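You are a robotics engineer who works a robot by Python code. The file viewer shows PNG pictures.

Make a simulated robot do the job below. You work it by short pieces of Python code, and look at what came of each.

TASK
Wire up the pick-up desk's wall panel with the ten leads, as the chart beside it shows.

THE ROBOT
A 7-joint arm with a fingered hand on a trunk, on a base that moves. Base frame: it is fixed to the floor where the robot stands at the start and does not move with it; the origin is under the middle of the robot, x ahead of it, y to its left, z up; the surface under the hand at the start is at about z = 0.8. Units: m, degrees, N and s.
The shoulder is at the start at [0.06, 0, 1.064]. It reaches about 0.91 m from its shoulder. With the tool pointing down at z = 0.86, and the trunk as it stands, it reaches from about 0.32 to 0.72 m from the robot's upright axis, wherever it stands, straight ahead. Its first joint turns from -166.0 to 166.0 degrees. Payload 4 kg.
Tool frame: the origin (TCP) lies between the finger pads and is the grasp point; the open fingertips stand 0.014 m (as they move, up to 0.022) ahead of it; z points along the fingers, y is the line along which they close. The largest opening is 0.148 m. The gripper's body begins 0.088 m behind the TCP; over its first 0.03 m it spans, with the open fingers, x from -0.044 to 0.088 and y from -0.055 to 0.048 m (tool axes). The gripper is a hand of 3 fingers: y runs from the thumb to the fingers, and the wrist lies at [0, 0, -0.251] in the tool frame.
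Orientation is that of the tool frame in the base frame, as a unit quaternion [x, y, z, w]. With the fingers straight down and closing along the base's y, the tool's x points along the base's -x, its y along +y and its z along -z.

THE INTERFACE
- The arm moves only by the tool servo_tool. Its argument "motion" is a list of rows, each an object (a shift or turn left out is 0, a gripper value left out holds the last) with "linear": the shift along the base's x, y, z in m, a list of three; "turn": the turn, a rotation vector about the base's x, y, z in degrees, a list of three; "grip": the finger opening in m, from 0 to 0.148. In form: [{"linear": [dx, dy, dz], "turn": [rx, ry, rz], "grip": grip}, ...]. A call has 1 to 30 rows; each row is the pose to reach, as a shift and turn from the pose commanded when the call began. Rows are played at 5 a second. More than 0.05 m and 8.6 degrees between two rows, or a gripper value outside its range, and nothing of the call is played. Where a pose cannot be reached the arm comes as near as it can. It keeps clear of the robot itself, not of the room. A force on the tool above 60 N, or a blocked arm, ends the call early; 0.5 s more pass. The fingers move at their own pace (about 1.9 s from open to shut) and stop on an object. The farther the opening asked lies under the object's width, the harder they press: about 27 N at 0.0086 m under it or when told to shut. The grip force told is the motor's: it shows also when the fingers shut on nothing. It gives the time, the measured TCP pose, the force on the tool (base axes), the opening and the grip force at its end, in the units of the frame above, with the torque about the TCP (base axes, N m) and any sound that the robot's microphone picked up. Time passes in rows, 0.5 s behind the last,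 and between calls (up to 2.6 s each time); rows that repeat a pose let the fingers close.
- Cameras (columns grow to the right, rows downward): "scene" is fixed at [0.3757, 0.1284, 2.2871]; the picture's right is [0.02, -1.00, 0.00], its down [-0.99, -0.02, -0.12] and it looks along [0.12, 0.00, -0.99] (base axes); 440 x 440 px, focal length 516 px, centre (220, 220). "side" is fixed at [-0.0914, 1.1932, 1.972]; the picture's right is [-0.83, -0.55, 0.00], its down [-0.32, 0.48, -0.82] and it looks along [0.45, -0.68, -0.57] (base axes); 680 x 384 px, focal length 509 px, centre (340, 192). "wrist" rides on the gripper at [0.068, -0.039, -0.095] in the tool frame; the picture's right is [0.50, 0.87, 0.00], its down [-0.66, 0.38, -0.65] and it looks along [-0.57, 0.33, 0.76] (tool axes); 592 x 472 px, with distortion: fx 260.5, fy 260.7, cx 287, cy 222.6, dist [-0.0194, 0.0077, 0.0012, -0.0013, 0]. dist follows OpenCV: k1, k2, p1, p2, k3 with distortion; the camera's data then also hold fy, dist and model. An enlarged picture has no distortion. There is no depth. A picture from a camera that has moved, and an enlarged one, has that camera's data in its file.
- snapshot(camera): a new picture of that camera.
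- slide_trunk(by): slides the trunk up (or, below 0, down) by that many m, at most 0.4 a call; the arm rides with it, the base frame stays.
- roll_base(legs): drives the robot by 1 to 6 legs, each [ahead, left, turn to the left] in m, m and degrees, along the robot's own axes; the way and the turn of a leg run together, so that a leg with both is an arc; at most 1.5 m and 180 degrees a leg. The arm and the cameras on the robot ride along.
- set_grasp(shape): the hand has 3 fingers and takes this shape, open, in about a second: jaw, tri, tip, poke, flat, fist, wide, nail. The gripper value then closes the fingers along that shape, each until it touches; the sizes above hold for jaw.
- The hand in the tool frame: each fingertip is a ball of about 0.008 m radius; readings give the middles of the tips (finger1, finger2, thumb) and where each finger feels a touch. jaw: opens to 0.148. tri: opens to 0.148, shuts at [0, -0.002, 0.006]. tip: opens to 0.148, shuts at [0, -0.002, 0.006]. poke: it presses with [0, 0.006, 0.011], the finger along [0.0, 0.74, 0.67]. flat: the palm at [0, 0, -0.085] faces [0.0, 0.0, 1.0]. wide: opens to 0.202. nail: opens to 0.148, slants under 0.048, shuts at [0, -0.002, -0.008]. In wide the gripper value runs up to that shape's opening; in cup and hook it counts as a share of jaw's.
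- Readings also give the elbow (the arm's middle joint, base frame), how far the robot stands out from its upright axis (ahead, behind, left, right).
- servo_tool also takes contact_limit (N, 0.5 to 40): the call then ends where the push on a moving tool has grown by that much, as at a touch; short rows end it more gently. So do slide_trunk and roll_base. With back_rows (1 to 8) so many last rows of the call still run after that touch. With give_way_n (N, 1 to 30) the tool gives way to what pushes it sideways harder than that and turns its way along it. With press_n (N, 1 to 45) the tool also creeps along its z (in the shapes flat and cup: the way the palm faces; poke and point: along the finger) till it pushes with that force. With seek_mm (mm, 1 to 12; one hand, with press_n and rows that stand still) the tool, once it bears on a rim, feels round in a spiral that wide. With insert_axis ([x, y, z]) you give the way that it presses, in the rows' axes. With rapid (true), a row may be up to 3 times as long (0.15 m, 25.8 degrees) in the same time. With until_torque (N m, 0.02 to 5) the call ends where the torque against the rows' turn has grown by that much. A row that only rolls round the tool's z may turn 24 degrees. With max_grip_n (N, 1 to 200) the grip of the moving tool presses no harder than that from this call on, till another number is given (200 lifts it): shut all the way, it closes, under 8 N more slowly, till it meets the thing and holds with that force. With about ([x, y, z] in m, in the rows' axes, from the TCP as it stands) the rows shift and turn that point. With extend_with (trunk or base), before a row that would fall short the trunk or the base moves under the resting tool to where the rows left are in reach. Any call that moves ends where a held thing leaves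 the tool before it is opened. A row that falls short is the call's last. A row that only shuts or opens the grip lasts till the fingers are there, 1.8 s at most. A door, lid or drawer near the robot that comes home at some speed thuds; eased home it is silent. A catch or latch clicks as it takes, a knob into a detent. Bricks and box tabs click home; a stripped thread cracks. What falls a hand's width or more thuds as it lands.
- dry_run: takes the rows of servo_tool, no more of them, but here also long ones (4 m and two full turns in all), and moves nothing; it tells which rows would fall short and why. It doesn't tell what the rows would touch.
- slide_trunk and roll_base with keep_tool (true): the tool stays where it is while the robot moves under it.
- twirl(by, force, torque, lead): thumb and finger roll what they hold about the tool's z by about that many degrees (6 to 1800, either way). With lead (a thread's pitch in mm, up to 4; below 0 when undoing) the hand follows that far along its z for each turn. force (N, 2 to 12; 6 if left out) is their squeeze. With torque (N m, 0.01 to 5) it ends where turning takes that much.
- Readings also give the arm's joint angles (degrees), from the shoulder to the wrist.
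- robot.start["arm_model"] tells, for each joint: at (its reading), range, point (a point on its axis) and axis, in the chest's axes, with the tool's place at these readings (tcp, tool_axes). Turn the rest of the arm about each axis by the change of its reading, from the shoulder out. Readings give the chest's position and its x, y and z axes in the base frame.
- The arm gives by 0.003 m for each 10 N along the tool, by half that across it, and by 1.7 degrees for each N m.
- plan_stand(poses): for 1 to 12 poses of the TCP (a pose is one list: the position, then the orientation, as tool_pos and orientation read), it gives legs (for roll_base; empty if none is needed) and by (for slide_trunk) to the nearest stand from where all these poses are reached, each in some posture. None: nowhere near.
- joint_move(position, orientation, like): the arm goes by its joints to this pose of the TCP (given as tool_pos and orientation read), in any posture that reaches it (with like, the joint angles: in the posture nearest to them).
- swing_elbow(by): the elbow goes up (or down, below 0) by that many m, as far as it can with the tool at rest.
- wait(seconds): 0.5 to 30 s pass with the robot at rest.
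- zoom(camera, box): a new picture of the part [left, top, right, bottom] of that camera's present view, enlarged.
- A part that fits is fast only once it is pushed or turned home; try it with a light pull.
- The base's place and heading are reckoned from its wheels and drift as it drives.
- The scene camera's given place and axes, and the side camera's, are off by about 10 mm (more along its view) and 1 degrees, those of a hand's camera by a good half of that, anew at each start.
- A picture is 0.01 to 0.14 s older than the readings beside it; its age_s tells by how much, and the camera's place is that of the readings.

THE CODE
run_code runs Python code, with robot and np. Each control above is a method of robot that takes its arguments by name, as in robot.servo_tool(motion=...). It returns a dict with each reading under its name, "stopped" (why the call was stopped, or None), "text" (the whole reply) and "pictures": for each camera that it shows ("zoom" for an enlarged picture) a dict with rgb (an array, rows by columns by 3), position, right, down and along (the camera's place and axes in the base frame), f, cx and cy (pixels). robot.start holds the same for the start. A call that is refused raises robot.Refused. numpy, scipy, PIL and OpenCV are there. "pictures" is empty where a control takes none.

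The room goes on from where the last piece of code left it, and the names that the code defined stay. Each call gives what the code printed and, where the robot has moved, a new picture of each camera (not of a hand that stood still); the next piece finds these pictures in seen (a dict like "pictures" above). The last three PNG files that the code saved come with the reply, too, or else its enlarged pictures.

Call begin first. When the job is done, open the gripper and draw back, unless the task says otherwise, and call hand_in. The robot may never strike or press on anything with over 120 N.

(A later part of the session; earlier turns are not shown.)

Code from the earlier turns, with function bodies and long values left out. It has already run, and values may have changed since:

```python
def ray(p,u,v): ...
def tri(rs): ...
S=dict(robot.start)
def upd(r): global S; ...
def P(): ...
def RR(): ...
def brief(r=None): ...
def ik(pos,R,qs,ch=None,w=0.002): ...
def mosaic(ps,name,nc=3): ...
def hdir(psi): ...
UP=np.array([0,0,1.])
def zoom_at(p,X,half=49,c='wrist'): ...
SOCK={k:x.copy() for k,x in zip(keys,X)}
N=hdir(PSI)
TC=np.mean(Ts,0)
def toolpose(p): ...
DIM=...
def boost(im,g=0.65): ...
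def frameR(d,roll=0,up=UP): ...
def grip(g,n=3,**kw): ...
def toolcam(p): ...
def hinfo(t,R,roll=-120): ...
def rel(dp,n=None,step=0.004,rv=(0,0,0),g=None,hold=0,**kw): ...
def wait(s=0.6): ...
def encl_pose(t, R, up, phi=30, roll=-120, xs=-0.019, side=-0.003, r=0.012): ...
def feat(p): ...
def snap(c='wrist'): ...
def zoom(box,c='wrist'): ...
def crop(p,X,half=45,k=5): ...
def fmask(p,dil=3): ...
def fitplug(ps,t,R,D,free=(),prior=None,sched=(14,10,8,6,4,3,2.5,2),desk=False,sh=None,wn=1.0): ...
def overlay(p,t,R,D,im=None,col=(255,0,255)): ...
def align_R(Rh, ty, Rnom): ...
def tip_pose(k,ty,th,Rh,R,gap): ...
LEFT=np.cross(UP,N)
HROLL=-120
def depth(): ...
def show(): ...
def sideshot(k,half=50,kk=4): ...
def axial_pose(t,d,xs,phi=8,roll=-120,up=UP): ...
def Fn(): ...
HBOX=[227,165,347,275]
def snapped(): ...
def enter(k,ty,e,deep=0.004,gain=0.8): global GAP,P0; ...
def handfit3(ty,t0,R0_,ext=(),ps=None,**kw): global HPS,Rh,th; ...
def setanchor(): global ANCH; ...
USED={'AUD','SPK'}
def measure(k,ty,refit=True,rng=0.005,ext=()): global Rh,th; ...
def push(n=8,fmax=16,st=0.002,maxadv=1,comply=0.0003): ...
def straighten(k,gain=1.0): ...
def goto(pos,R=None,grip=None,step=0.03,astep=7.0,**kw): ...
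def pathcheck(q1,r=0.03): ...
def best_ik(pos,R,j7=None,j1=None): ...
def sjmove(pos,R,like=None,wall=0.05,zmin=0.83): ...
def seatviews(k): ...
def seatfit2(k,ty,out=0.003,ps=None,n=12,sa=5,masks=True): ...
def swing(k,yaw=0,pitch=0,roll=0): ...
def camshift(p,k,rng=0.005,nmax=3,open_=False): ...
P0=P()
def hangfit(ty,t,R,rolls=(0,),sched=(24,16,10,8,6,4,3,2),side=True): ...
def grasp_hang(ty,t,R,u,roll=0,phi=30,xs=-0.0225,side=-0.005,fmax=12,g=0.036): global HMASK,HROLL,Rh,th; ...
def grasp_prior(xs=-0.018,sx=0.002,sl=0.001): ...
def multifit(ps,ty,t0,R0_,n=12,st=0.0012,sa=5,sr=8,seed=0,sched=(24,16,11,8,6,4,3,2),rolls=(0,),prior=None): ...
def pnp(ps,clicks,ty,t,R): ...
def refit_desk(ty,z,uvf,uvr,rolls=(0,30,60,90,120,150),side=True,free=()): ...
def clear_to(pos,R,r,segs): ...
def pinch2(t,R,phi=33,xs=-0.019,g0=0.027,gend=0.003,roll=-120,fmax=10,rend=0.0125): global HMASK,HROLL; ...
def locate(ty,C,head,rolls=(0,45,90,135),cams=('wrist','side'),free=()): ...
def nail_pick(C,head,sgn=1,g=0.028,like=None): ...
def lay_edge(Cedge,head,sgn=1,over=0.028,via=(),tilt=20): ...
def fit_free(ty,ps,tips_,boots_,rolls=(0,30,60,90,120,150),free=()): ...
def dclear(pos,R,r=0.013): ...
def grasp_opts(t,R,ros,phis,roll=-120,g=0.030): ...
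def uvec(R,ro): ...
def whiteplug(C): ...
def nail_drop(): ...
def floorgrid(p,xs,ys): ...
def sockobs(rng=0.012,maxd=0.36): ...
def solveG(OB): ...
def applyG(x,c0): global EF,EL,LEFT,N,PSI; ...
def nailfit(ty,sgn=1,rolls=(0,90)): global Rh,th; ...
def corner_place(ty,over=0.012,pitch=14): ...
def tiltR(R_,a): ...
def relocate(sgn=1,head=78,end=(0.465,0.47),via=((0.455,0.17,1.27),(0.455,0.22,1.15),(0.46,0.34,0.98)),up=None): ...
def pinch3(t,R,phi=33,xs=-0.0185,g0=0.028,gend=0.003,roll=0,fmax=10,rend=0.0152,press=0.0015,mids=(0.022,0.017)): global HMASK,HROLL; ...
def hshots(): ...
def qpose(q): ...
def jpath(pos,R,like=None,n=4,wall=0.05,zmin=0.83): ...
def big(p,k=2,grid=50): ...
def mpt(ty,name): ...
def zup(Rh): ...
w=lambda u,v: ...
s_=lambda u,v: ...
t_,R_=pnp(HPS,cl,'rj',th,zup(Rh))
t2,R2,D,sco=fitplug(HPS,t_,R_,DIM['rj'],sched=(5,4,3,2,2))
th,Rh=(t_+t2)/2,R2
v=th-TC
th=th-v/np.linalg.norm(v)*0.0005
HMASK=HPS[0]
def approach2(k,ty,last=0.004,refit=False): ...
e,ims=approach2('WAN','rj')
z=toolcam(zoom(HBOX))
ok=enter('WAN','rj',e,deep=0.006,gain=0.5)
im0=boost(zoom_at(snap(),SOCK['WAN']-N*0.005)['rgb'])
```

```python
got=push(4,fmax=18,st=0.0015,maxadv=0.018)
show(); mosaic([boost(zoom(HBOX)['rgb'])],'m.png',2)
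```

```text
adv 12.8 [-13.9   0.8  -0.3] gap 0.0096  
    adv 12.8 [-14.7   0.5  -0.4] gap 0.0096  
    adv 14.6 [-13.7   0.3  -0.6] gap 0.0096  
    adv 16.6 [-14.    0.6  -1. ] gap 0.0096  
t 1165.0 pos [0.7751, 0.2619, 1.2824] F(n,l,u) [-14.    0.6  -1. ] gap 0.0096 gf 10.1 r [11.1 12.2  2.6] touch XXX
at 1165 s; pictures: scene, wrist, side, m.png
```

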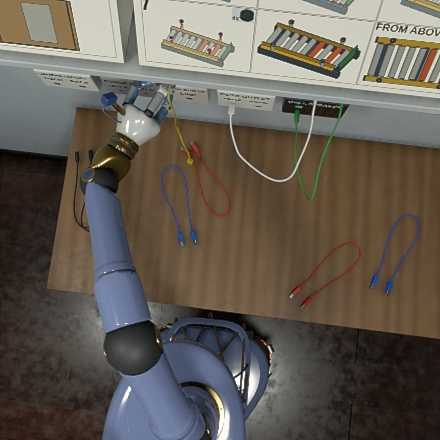

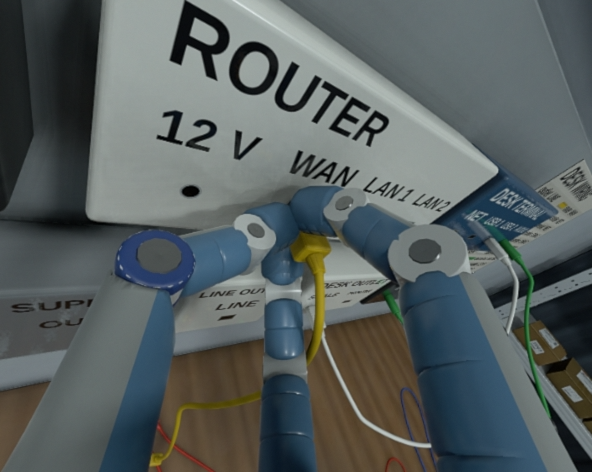

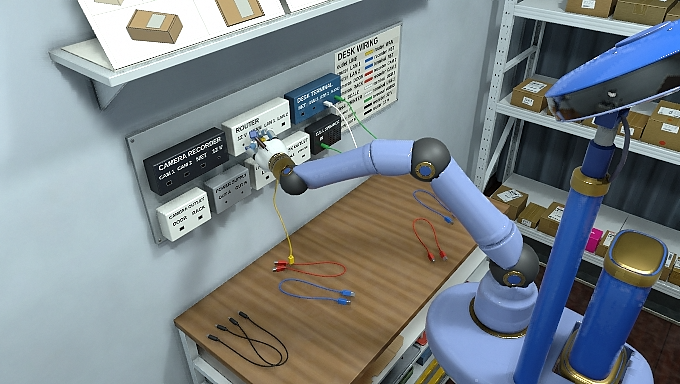

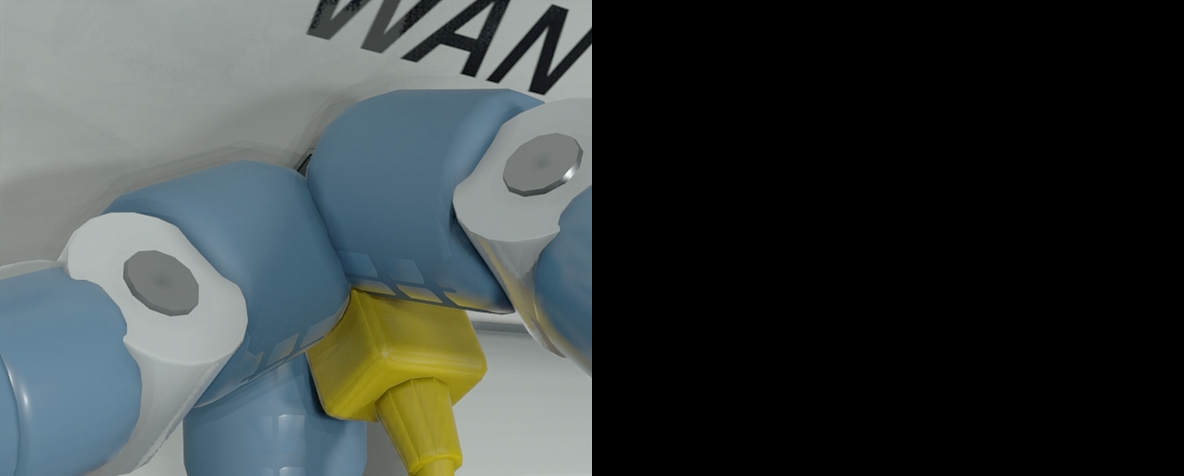

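```python
rel(-N*0.005,step=0.001,hold=1); show(); grip(0.036,4,max_grip_n=200); 
gp,gR=axial_pose(SOCK['WAN'],N,-0.045,12,0,LEFT); goto(gp,gR,step=0.004,astep=3,contact_limit=4); wait(0.8); show()
t_,R_,ims=seatfit2('WAN','rj',0.002,n=6)
mosaic(ims,'m.png',2)
```

```text
t 1166.4 pos [0.7738, 0.2614, 1.2811] F(n,l,u) [-4.9  1.3  1.4] gap 0.0095 gf 10.2 r [11.6 11.7  4.2] touch XXX
t 1172.7 pos [0.7503, 0.2507, 1.2789] F(n,l,u) [0.2 0.4 0. ] gap 0.035 gf 0.1 r [26.5 26.3 25.8] touch ---
cam [ 0.9 -0.3  0.8] ['WAN', 'RT12'] 0.76
WAN: out 0.3 mm, ypr [0.7 1.4 1. ], score 0.47 [array([-0. , -0.3]), array([ 0., -0.])]
WAN: out 3.7 mm, ypr [-0.7  0.1 -1.5], score 0.39 [array([-0.1,  0.1]), array([-0. , -0.1])]
at 1173 s; pictures: scene, wrist, side, m.png
```

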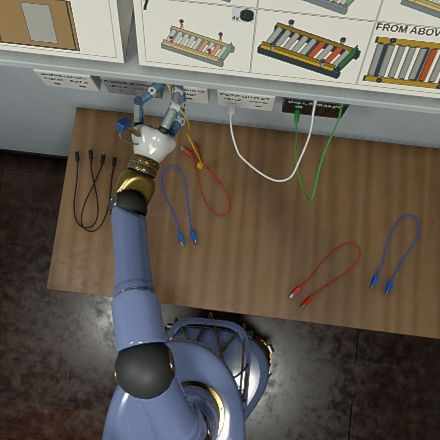

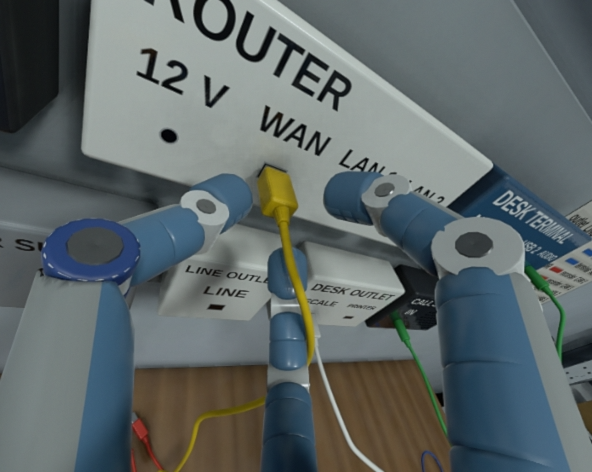

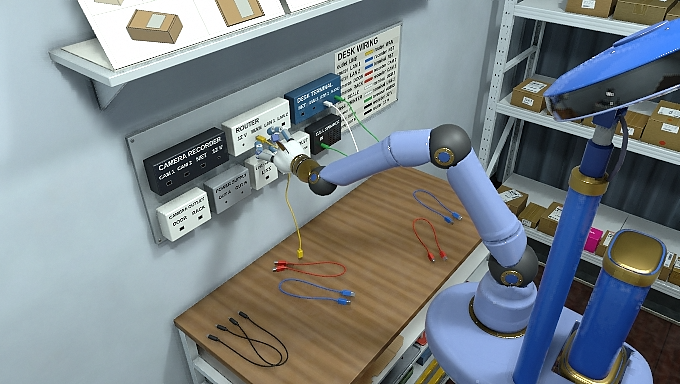

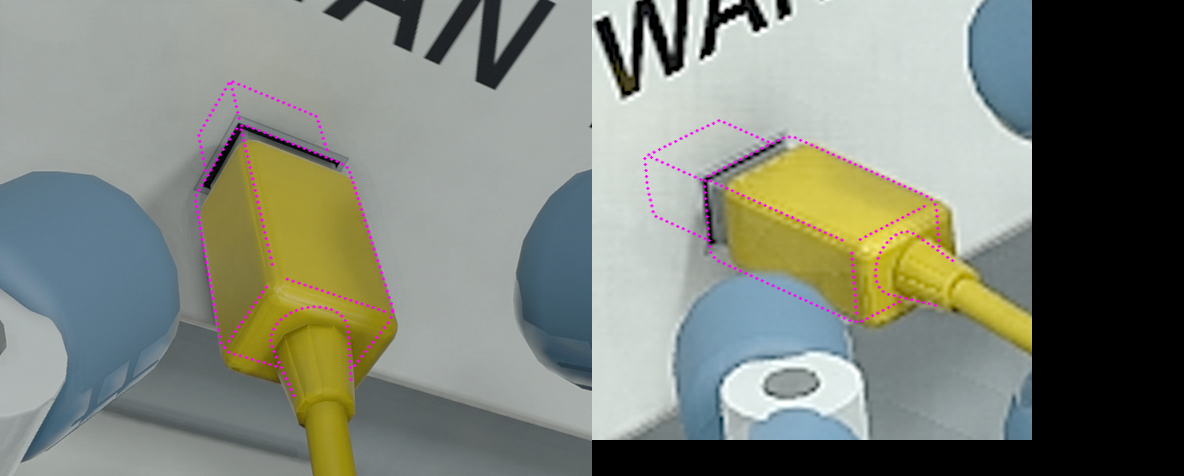

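```python
def bootpush2(k,out,up,roll,phi=10,fmax=28,n=12,dl=None):
    global P0
    if dl is None: dl=camshift(snap(),k)[0]
    t=SOCK[k]-N*out-dl
    gp,gR=axial_pose(t,N,-0.0335,phi,roll,up)
    goto(gp,gR,step=0.003,astep=4,contact_limit=4); wait(0.6)
    if np.linalg.norm(P()-gp)>0.001: goto(gp,gR); wait(0.5)
    grip(0.016,2); grip(0.008,2,max_grip_n=8); grip(0,4,max_grip_n=8); show(); P0=P()
    got=False
    for i in range(n):
        F=np.array(S.get('mean force',[0,0,0])); lat=F-N*(F@N); lat=np.clip(lat*0.0003,-0.0005,0.0005)
        rel(N*0.002+lat,step=0.001,hold=2,contact_limit=12); F=np.array(S.get('mean force',S['contact_force']))
        print('   ',depth(),np.round([F@N,F@LEFT,F[2]],1),'gap',S['finger_gap'],'SNAP' if snapped() else '',(S['stopped'] or '')[:50])
        if got and Fn()>14: break
        if snapped(): got=True
        if Fn()>fmax or (P()-P0)@N>out+0.010: break
    return got
got=bootpush2('WAN',0.0035,LEFT,0)
mosaic([boost(zoom(HBOX)['rgb']),sideshot('WAN')],'m.png',2)
```

```text
t 1179.2 pos [0.7501, 0.2524, 1.2794] F(n,l,u) [-2.3  1.4  0.3] gap 0.0102 gf 8.1 r [11.   8.9  8.2] touch XXX
    adv -0.2 [-6.1  1.1  0.4] gap 0.0098  
    adv -0.1 [-9.1  0.6  0. ] gap 0.0098  
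    adv 2.6 [-9.2  0.2  1.1] gap 0.0098 SNAP 
    adv 3.7 [-8.9  1.   0.6] gap 0.0099  
    adv 4.0 [-14.1  -0.1   0.1] gap 0.0101
at 1185 s; pictures: scene, wrist, side, m.png
```

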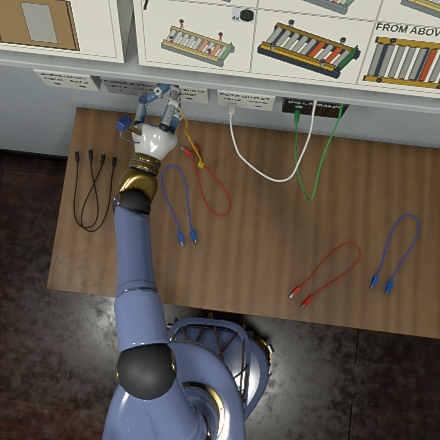

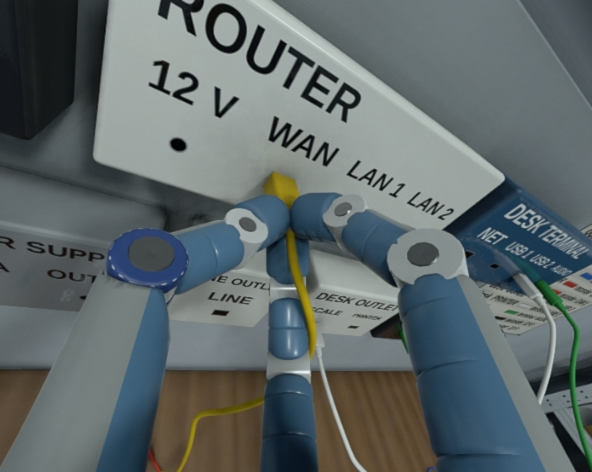

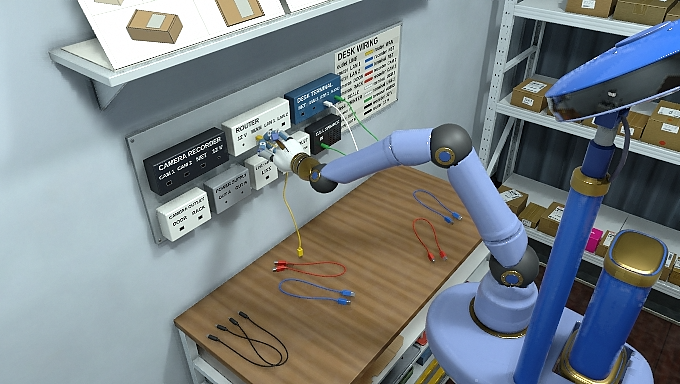

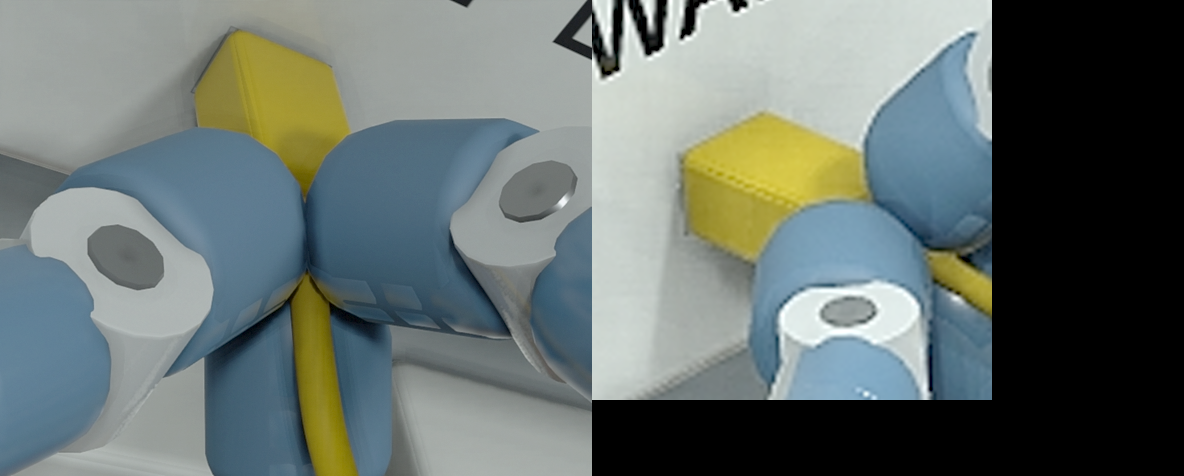

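```python
def leave(k,away):
    rel(-N*0.006,step=0.0015,hold=1); grip(0.036,4,max_grip_n=200); USED.add(k)
    rel(-N*0.012+away*0.006,step=0.004,g=0.06); rel(-N*0.03+away*0.05,step=0.008,contact_limit=5); rel(-N*0.06+away*0.04,step=0.015); wait(1); show()
leave('WAN',LEFT)
def hanglook(C,half=(45,70)):
    a=zoom_at(snap('side'),C,half[1],'side'); b=zoom_at(snap('scene'),C,half[0],'scene'); return a,b
wait(3); a,b=hanglook(SOCK['WAN']-N*0.085-UP*0.425); print(a['rgb'].shape,b['rgb'].shape)
mosaic([boost(a['rgb']),boost(b['rgb'])],'m.png',2)
```

```text
t 1194.5 pos [0.6659, 0.3606, 1.2803] F(n,l,u) [-0.1 -0.1  0.1] gap 0.0602 gf 0.1 r [38.3 38.5 38.2] touch ---
(384, 680, 3) (440, 440, 3)
at 1198 s; pictures: scene, wrist, side, m.png
```

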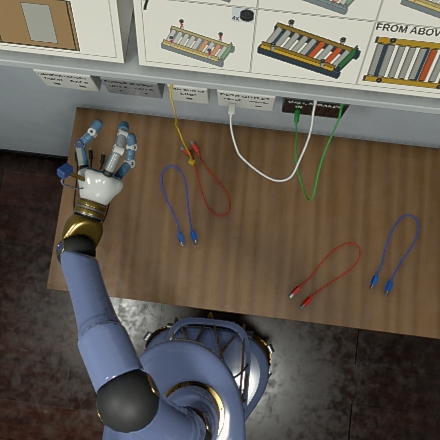

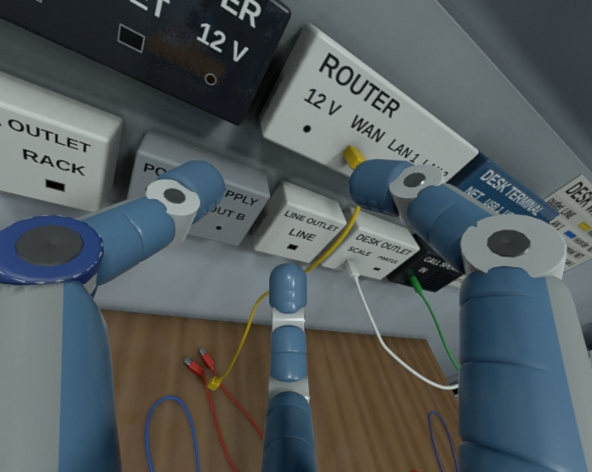

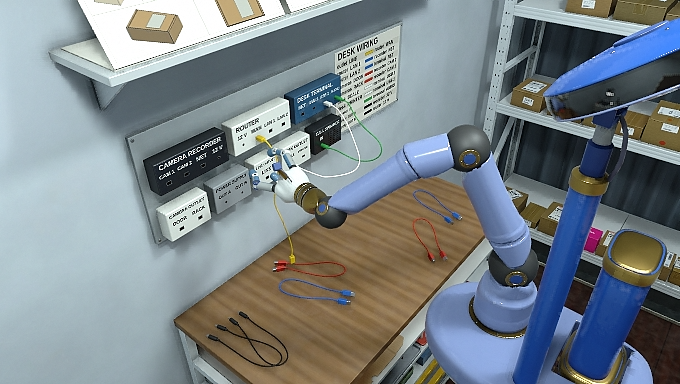

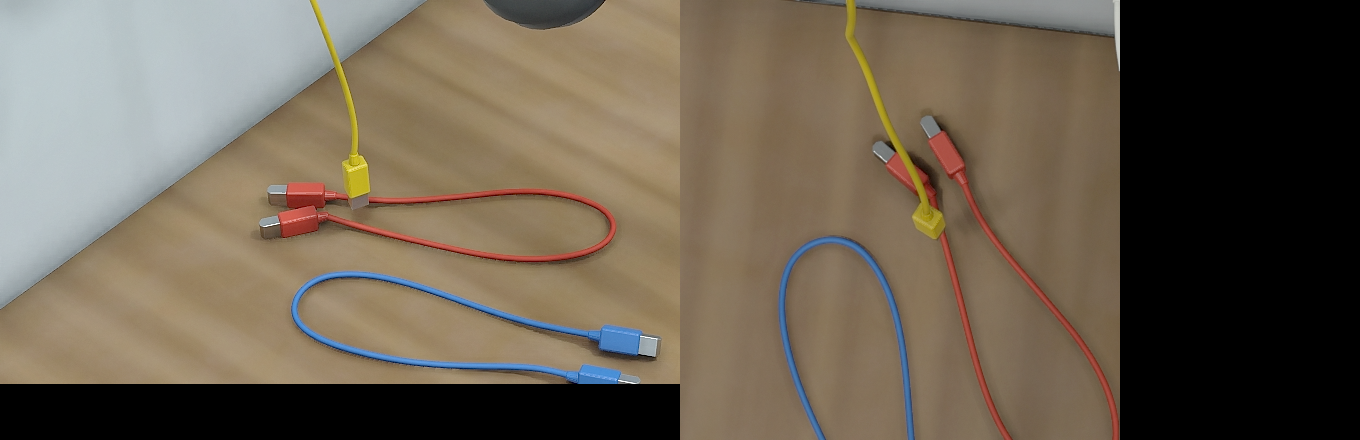

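```python
def hang_locate(ty,C,d=(0,0,-1),rolls=(0,30,60,90,120,150),cams=('side','scene')):
    ps=[]
    for c in cams:
        z=zoom_at(snap(),C,62) if c=='wrist' else crop(zoom_at(snap(c),C,57 if c=='side' else 37,c),C,55 if c=='side' else 70,4 if c=='side' else 3); z['mask']=fmask(z); ps.append(z)
    d=np.array(d,float); d/=np.linalg.norm(d); res=[]
    if DIM[ty]['rnd']: rolls=(0,)
    for ro in rolls:
        t1,R1,D,sco=fitplug(ps,C+d*0.013,frameR(d,ro,up=-N),DIM[ty],sched=(24,16,10,8,6,4,3,2),wn=0.5); res.append((sco,t1,R1,[p['SH'].copy() for p in ps]))
    res.sort(key=lambda r:-r[0]); sco,t,R,SH=res[0]
    for p,s_ in zip(ps,SH): p['SH']=s_
    print('hang',t,R[:,0].round(3),'wide normal heading',[(round(r[0],2),int(np.degrees(np.arctan2(r[2][1,2],r[2][0,2])))) for r in res[:4]],[np.round(s_*1000,1) for s_ in SH[1:]])
    return t,R,[overlay(p,t,R,DIM[ty]) for p in ps]
C,er=tri([ray(a,356,178),ray(b,249,222)]); print(C,er,(SOCK['LINE']-C)@N)
t,R,ims=hang_locate('rj',C); mosaic(ims,'m.png',2)
```

```text
[0.7084 0.2386 0.8523] [np.float64(0.00035454351858942793), np.float64(0.00035454351858918144)] 0.08302095673391338
hang [0.7091 0.2375 0.8398] [ 0.023 -0.045 -0.999] wide normal heading [(0.56, 147), (0.54, 146), (0.5, 148), (0.44, 33)] [array([ 0. , -0.1])]
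at 1198 s; pictures: m.png
```

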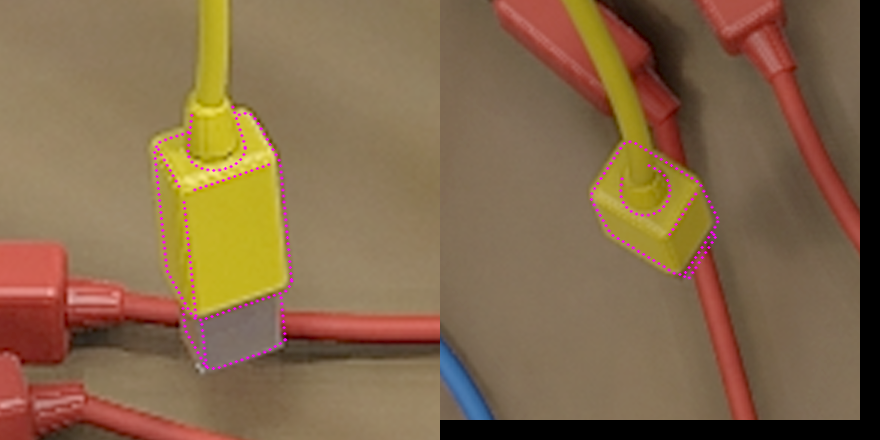

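```python
def hang_pre(ty,t,R,u,roll=0,phi=30,n=3):
    gp,gR=encl_pose(t,R,u,phi,roll,xs=-0.0225,side=-0.005); u=np.array(u,float); pre=gp+u*0.055+UP*0.01
    grip(0.05,2,max_grip_n=200); jpath(pre+u*0.05+UP*0.05,gR,n=n); goto(pre,gR,step=0.01); wait(1.5)
    C=t-R[:,0]*0.013; ro=0
    ps=[zoom_at(snap(),C,62),crop(zoom_at(snap('side'),C,57,'side'),C,55,4)]
    for p in ps: p['mask']=fmask(p)
    t1,R1,D,sco=fitplug(ps,t,R,DIM[ty],sched=(30,20,12,8,6,4,3,2),wn=0.5); print('moved',((t1-t)*1000).round(1),R1[:,0].round(3),int(np.degrees(np.arctan2(R1[1,2],R1[0,2]))),round(sco,2),ps[1]['SH'])
    return t1,R1,[overlay(p,t1,R1,D) for p in ps]
def hu(R,pref):
    u=R[:,2].copy(); return u if u@hdir(pref)>0 else -u
u=hu(R,174); gp,gR=encl_pose(t,R,u,30,0,xs=-0.0225,side=-0.005); print(best_ik(gp,gR))
goto(P()-N*0.08,None)
t,R,ims=hang_pre('rj',t,R,u,0); brief(); mosaic(ims,'m.png',2)
```

```text
(array([-32.5042,  62.5666, -28.912 ,  78.8333,   0.7072,  20.4576,  48.8703]), np.float64(5.8737100475354806e-06), np.float64(0.004164453536559662))
jpath [-24.1, 42.6, -1.2, 100.5, -58.9, 28.5, 100.9] 0.141 0.889
moved [-0.3  0.4  0.5] [ 0.029 -0.064 -0.998] 144 0.31 [-0.0004 -0.0034]
t 1207.5 pos [0.6592, 0.2683, 0.8722] F [-0.8, -1.3, -1.0] T [-0.01, -0.03, -0.01] gap 0.0501 gf 0.1 stop None J [-20.6, 52.5, -2.4, 90.9, -59.1, 25.9, 97.9]
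at 1207 s; pictures: scene, wrist, side, m.png
```

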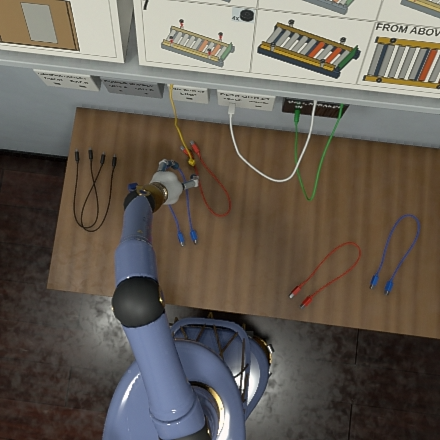

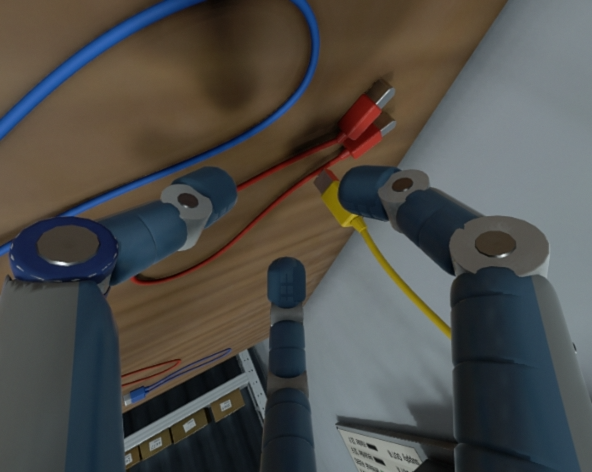

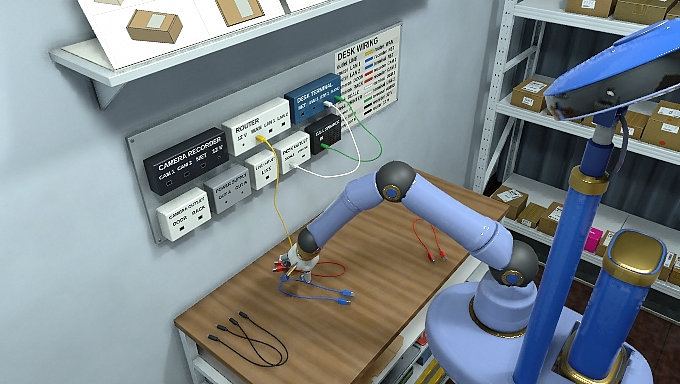

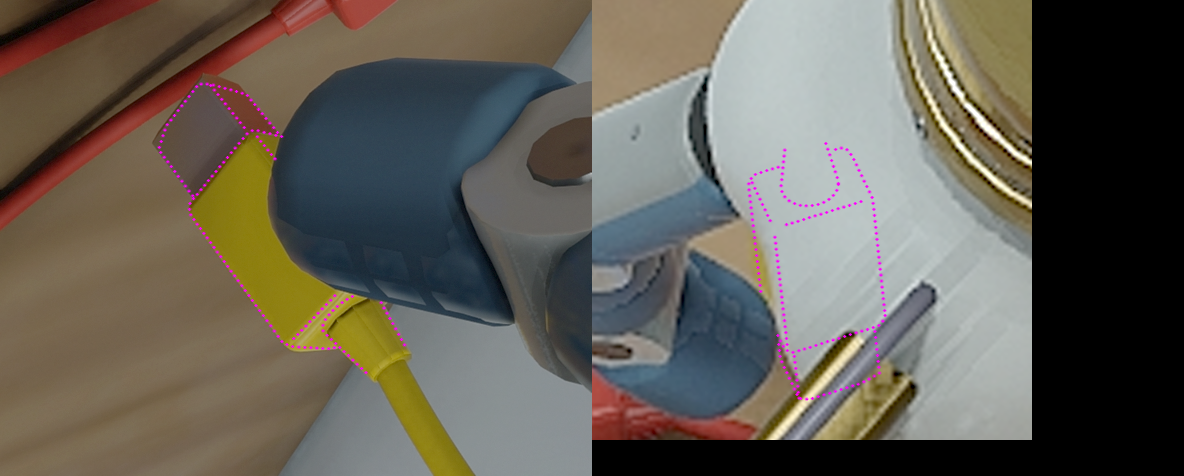

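```python
def grasp_hang2(ty,t,R,u,roll=0,phi=30,xs=-0.0215,side=-0.004,fmax=12,g=0.036,gend=0.003):
    global th,Rh,HMASK,HROLL
    gp,gR=encl_pose(t,R,u,phi,roll,xs=xs,side=side); u=np.array(u,float)
    goto(gp+u*0.028,gR,step=0.008,grip=g,max_grip_n=200); wait(0.5); goto(gp,gR,step=0.004,contact_limit=4); wait(1.0)
    if np.linalg.norm(P()-gp)>0.0015 and not S['stopped']: goto(gp,gR); wait(0.5)
    im0=boost(zoom([207,160,367,288])['rgb'])
    grip(0.024,2); grip(gend,6,max_grip_n=fmax); wait(1.0); show()
    tp,Rt=toolpose(snap()); th,Rh=Rt.T@(t-tp),Rt.T@R; HMASK=None; HROLL=roll
    print('nominal',hinfo(th,Rh,roll)); im1=boost(zoom([207,160,367,288])['rgb']); wait(3); show()
    return [im0,im1,boost(zoom([207,160,367,288])['rgb'])]
u=hu(R,174); ims=grasp_hang2('rj',t,R,u,0); mosaic(ims,'m.png',3)
```

```text
t 1218.4 pos [0.7042, 0.2406, 0.8618] F(n,l,u) [-0. -0. -0.] gap 0.0108 gf 12.2 r [14.  11.9 11.2] touch XXX
nominal front(fwd,left,up) [20.71 -1.68  8.36] yaw,tilt,roll [ 0.1 30.   0. ]
t 1221.5 pos [0.7042, 0.2406, 0.8618] F(n,l,u) [ 0.  -0.1 -0.2] gap 0.0106 gf 12.0 r [13.4 12.6 11.2] touch XXX
at 1221 s; pictures: scene, wrist, side, m.png
```

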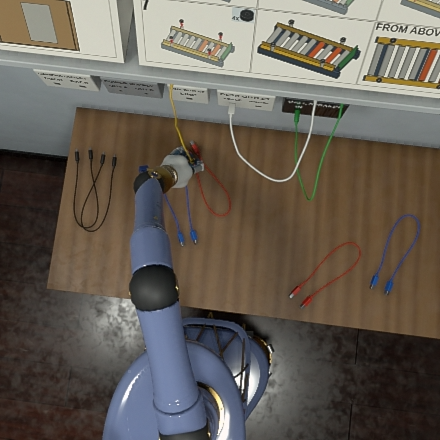

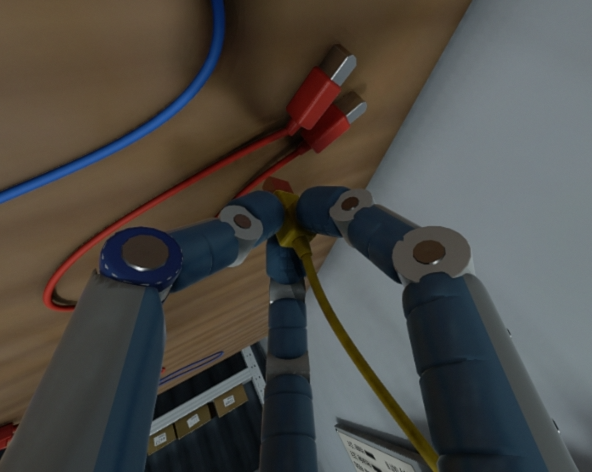

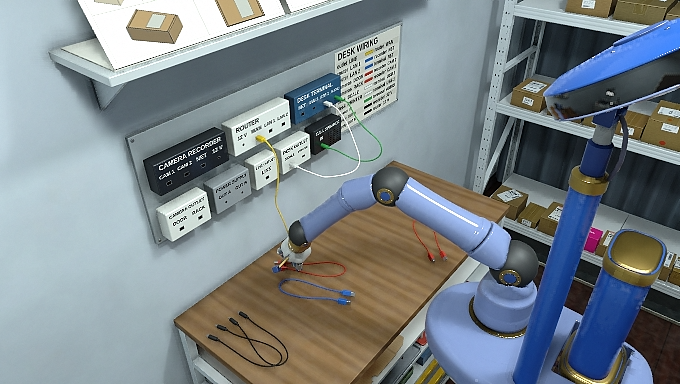

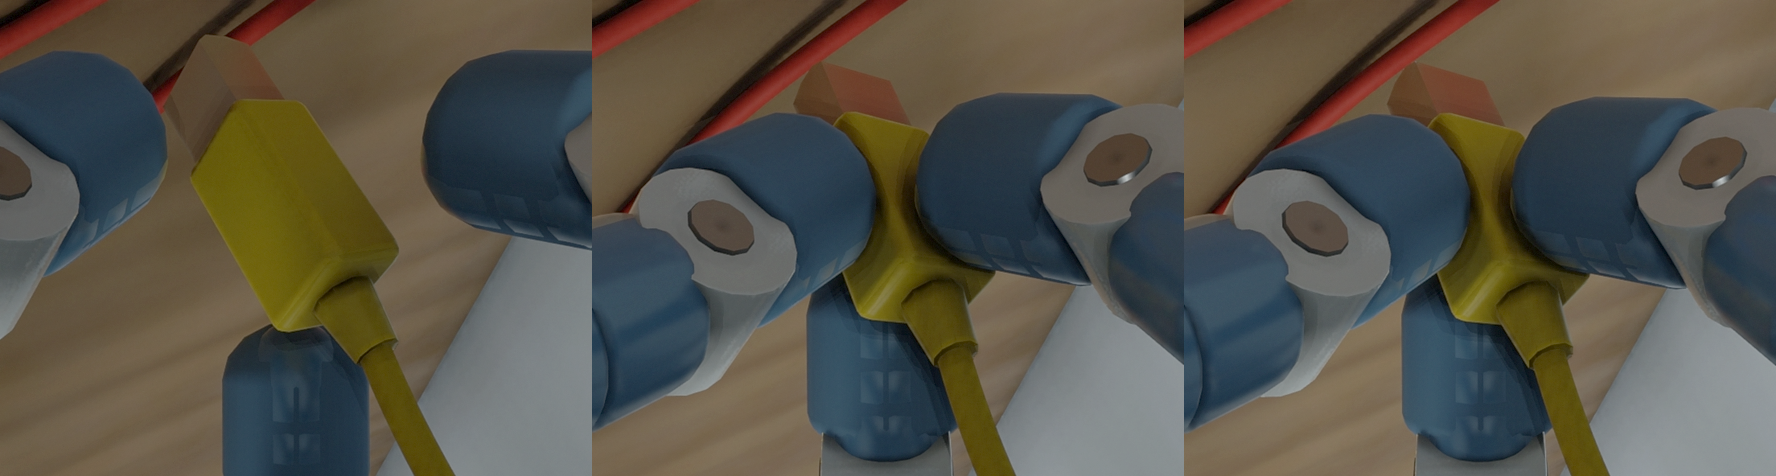

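```python
def pathinfo(q,anchor):
    qa=np.array(S['joint angles']); ps=[qpose(qa+(q-qa)*f)[0] for f in np.linspace(0,1,7)]
    return [round(float(np.linalg.norm(p-anchor)),3) for p in ps],np.round(ps,2).tolist()
Rn=axial_pose(SOCK['LINE'],N,0,25,0,-UP)[1]; tg=SOCK['LINE']-N*0.135-UP*0.01
Rm=axial_pose(SOCK['LINE'],hdir(-12)*np.cos(0.8)-UP*np.sin(0.8),0,28,0,-UP)[1]; tm=np.array([0.67,0.24,0.99])
for p_,R_ in [(tm,Rm),(tg,Rn)]:
    q,e,a=best_ik(p_,R_); print(q.round(0),e,pathcheck(q),pathinfo(q,SOCK['WAN']))
    print(ik(p_,R_,np.array(S['joint angles']))[0].round(0))
```

```text
[-18.  43.  -4. 119.  24. -55.  -5.] 4.645352116717191e-06 (0.047, 0.819) ([0.426, 0.448, 0.45, 0.431, 0.395, 0.351, 0.315], [[0.7, 0.24, 0.86], [0.69, 0.29, 0.85], [0.68, 0.33, 0.85], [0.68, 0.35, 0.88], [0.69, 0.34, 0.91], [0.69, 0.3, 0.95], [0.67, 0.24, 0.99]])
[   5.   46.   23.  119. -156.   62.  157.]
[ -14.   51.   -2.  118.   14. -104.   -1.] 7.3837587391925965e-06 (0.047, 0.815) ([0.426, 0.45, 0.439, 0.394, 0.323, 0.246, 0.207], [[0.7, 0.24, 0.86], [0.7, 0.32, 0.84], [0.71, 0.37, 0.87], [0.73, 0.38, 0.92], [0.73, 0.36, 0.98], [0.71, 0.3, 1.05], [0.66, 0.24, 1.12]])
[ -10.   50.    6.  117. -163.  104.  171.]
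at 1221 s; pictures: none, as the robot has not moved
```

```python
goto(np.array([0.665,0.225,0.95]),None,step=0.012)
tm=np.array([0.66,0.235,1.03]); q=best_ik(tm,Rm)[0]; print(pathcheck(q),pathinfo(q,SOCK['WAN']))
jpath(tm,Rm,n=4,wall=0.04)
upd(robot.slide_trunk(by=-0.14,keep_tool=True)); brief()
goto(tg,Rn,step=0.012,astep=4); wait(1); show(); brief()
ims=handfit3('rj',th,Rh,ext=('side','scene'),n=10,sa=5,sr=8,st=0.0012); mosaic(ims,'m.png',3)
```

```text
(0.084, 0.898) ([0.354, 0.379, 0.385, 0.372, 0.344, 0.309, 0.283], [[0.67, 0.22, 0.95], [0.65, 0.28, 0.93], [0.65, 0.32, 0.93], [0.66, 0.34, 0.94], [0.67, 0.33, 0.97], [0.67, 0.29, 1.0], [0.66, 0.24, 1.03]])
jpath [-17.3, 36.1, -4.0, 122.5, 23.7, -51.3, -6.5] 0.084 0.898
t 1230.5 pos [0.6592, 0.2345, 1.0306] F [0.3, 0.0, -0.6] T [-0.02, 0.0, -0.01] gap 0.0109 gf 11.9 stop None J [-20.3, 16.6, -7.1, 120.0, 35.4, -32.0, -22.7]
t 1234.2 pos [0.6578, 0.2427, 1.1233] F(n,l,u) [ 0.   0.1 -0.1] gap 0.0112 gf 11.5 r [12.9 12.2 11.2] touch XXX
t 1234.2 pos [0.6578, 0.2427, 1.1233] F [-0.2, 0.0, 0.0] T [0.0, -0.03, 0.02] gap 0.0112 gf 11.5 stop None J [-17.6, 28.9, -6.6, 121.9, 13.5, -85.9, -3.8]
    front(fwd,left,up) [23.03  1.21  4.32] yaw,tilt,roll [ 1.3 21.2  7.2] 0.4 [array([-0.5, -0.4]), array([ 0.3, -0.1])]
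    front(fwd,left,up) [23.25  0.74  2.81] yaw,tilt,roll [ 0.5 20.   8.2] 0.38 [array([-0.3, -1.1]), array([-0.1,  0.5])]
    front(fwd,left,up) [20.81 -2.29  7.72] yaw,tilt,roll [-1.  23.3  3.6] 0.38 [array([-0.5, -0.7]), array([-0.1,  1.1])]
at 1234 s; pictures: scene, wrist, side, m.png
```

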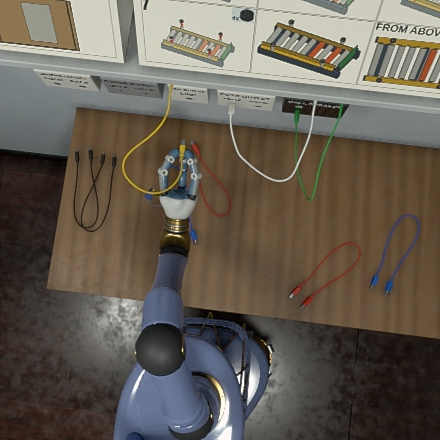

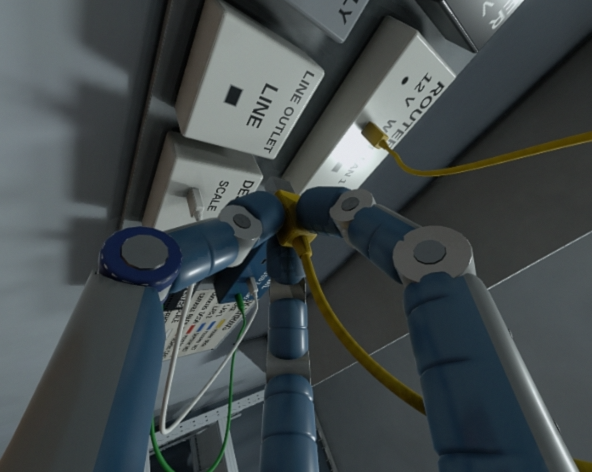

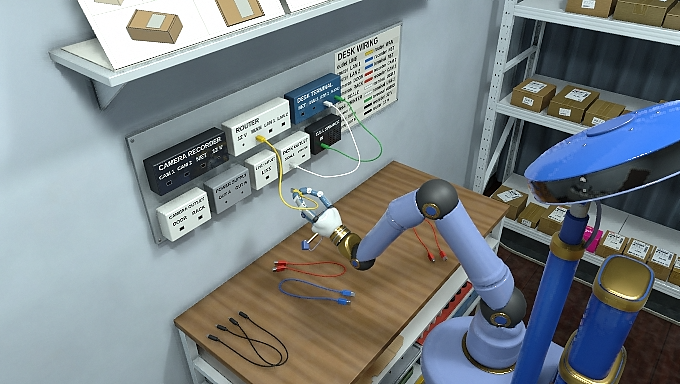

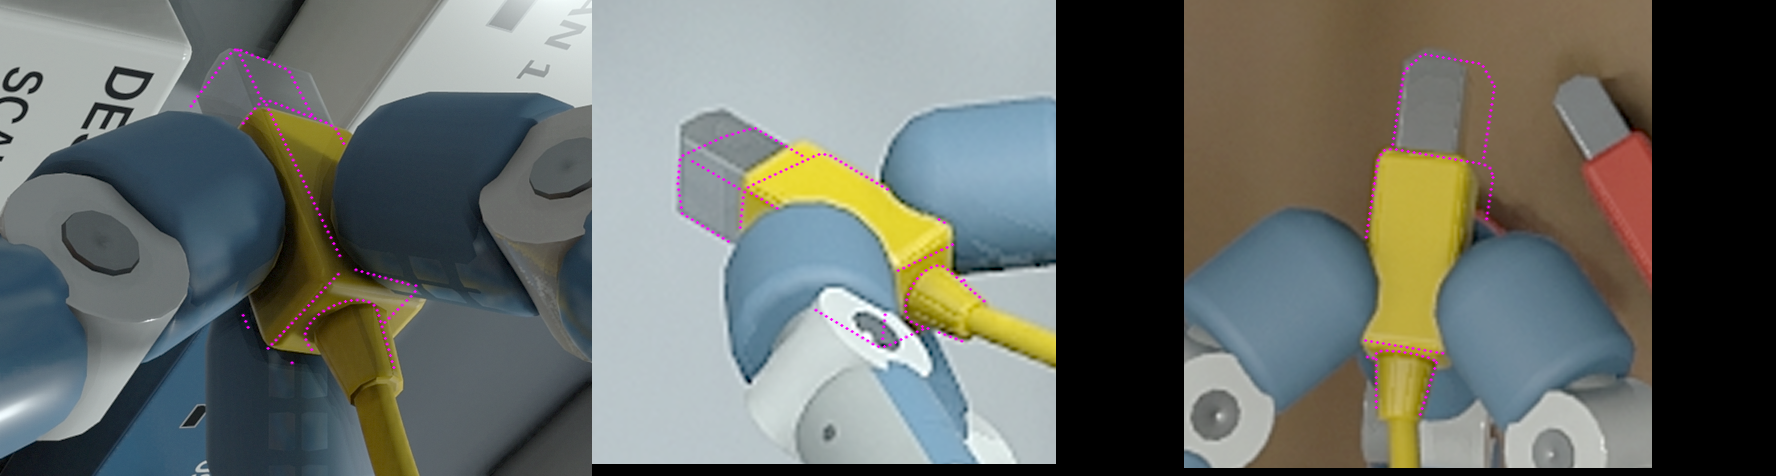

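```python
ims=handfit3('rj',th,Rh,ps=HPS,n=6,sa=4,sr=5,st=0.0012,rolls=(90,))
Rn=axial_pose(SOCK['LINE'],N,0,21,0,LEFT)[1]; Ri=align_R(Rh,'rj',Rn); pp=tip_pose('LINE','rj',th,Rh,Ri,0.10); print(ik(pp,Ri,np.array(S['joint angles'])))
goto(pp,Ri,step=0.008,astep=5); wait(1); show(); brief()
ims+=handfit3('rj',th,Rh,ext=('side','scene'),n=8,sa=3,sr=3,st=0.0008); mosaic(ims,'m.png',3)
```

```text
front(fwd,left,up) [23.11 -0.1   3.41] yaw,tilt,roll [-2.5 18.  94.7] 0.45 [array([-0.2,  0.3]), array([0.3, 0.5])]
    front(fwd,left,up) [22.49 -0.45  3.27] yaw,tilt,roll [-3.1 17.4 93.2] 0.45 [array([0.1, 0.9]), array([0.3, 0.6])]
    front(fwd,left,up) [23.26 -0.24  3.15] yaw,tilt,roll [-1.9 18.3 93.3] 0.43 [array([-0.3,  0.1]), array([0.4, 0.3])]
(array([-15.92  ,  15.7969,   8.9079, 114.1976,  55.8982, -56.9706,  44.28  ]), np.float64(1.0429087815078202e-06), np.float64(0.002097097068232644))
t 1239.3 pos [0.6552, 0.2435, 1.1354] F(n,l,u) [-0.1  0.1 -0.3] gap 0.0117 gf 11.6 r [12.8 12.1  9.7] touch XXX
t 1239.3 pos [0.6552, 0.2435, 1.1354] F [-0.6, -0.1, -0.9] T [-0.04, 0.0, 0.01] gap 0.0117 gf 11.6 stop None J [-11.4, 15.8, 14.0, 114.4, 55.3, -57.7, 43.5]
    front(fwd,left,up) [24.11  0.52  2.34] yaw,tilt,roll [-1.5 19.  89.3] 0.47 [array([ 1.4, -0.7]), array([1. , 0.9])]
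    front(fwd,left,up) [24.09  0.53  2.33] yaw,tilt,roll [-1.4 18.9 89.4] 0.47 [array([ 1.5, -0.7]), array([1., 1.])]
    front(fwd,left,up) [24.16  0.55  2.34] yaw,tilt,roll [-1.6 19.  89.5] 0.46 [array([ 1.4, -0.7]), array([1. , 0.9])]
at 1239 s; pictures: scene, wrist, side, m.png
```

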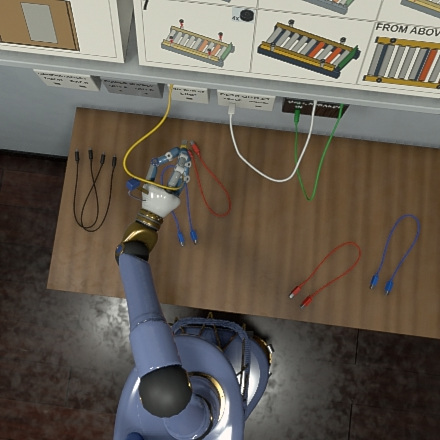

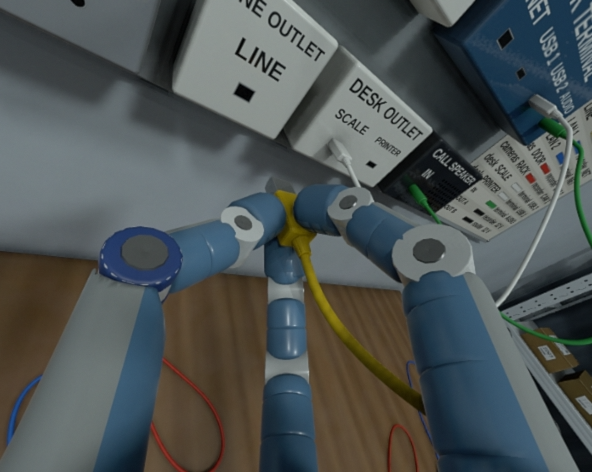

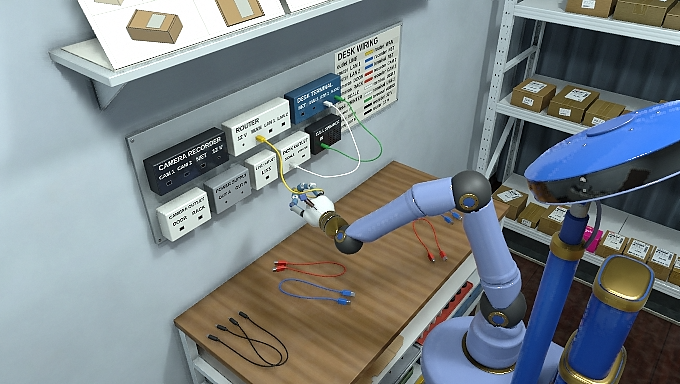

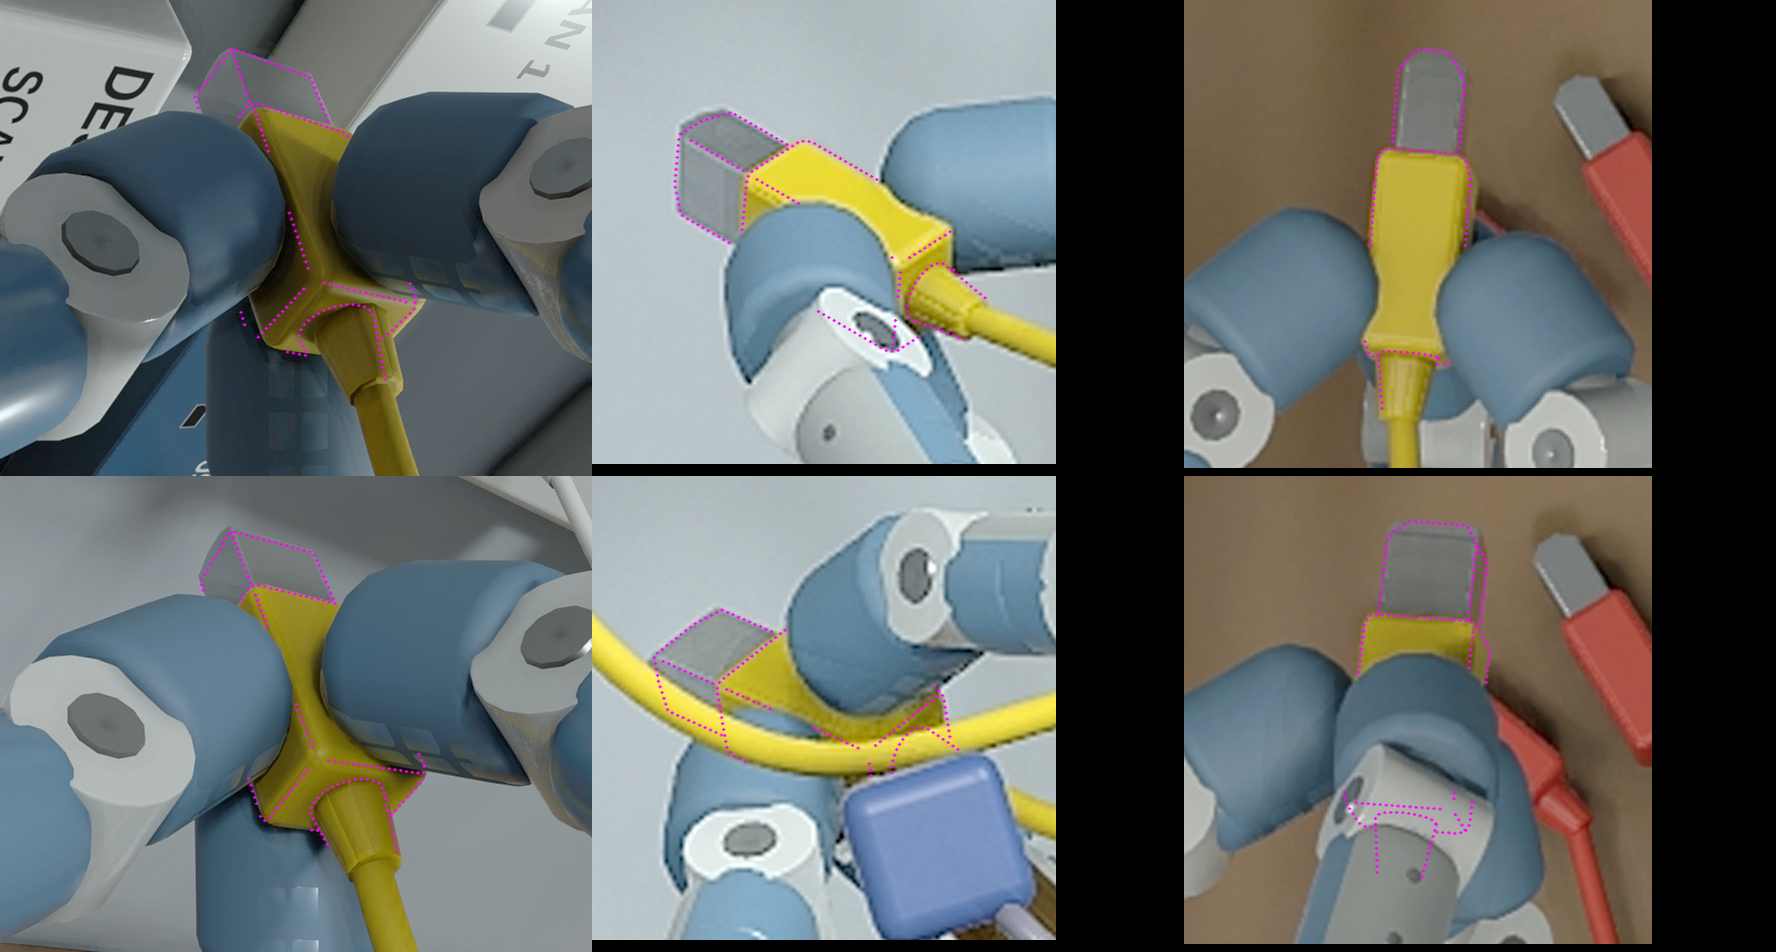

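```python
v=th-TC; th=th-v/np.linalg.norm(v)*0.0003; setanchor(); HMASK=HPS[0]
e,ims=approach2('LINE','rj'); z=toolcam(zoom(HBOX)); ims=[overlay(z,th,Rh,DIM['rj'])]+ims
ok=enter('LINE','rj',e,deep=0.006,gain=0.7)
mosaic(ims+[boost(zoom_at(snap(),SOCK['LINE']-N*0.005)['rgb'])],'m.png',3)
```

```text
LINE: cam [-0.1 -0.7  0.5] [] 1.61 | err n,l,u [17.03  0.52 -0.47] | plug ypr [-0.1  0.  -0.2] | fit 0.00 front(fwd,left,up) [23.86  0.37  2.43] yaw,tilt,roll [-1.5 19.  89.3] gap 0.0117
LINE: cam [ 0.1  0.2 -0. ] [] 1.03 | err n,l,u [1.92 0.23 0.43] | plug ypr [-0.  -0.1  0.2] | fit 0.00 front(fwd,left,up) [23.86  0.37  2.43] yaw,tilt,roll [-1.5 19.  89.3] gap 0.0117
t 1249.4 pos [0.7587, 0.2334, 1.1354] F(n,l,u) [-1.4  0.3  0.1] gap 0.0118 gf 11.9 r [12.8 12.1  9.7] touch XXX
adv 5.1 STOP
at 1249 s; pictures: scene, wrist, side, m.png
```

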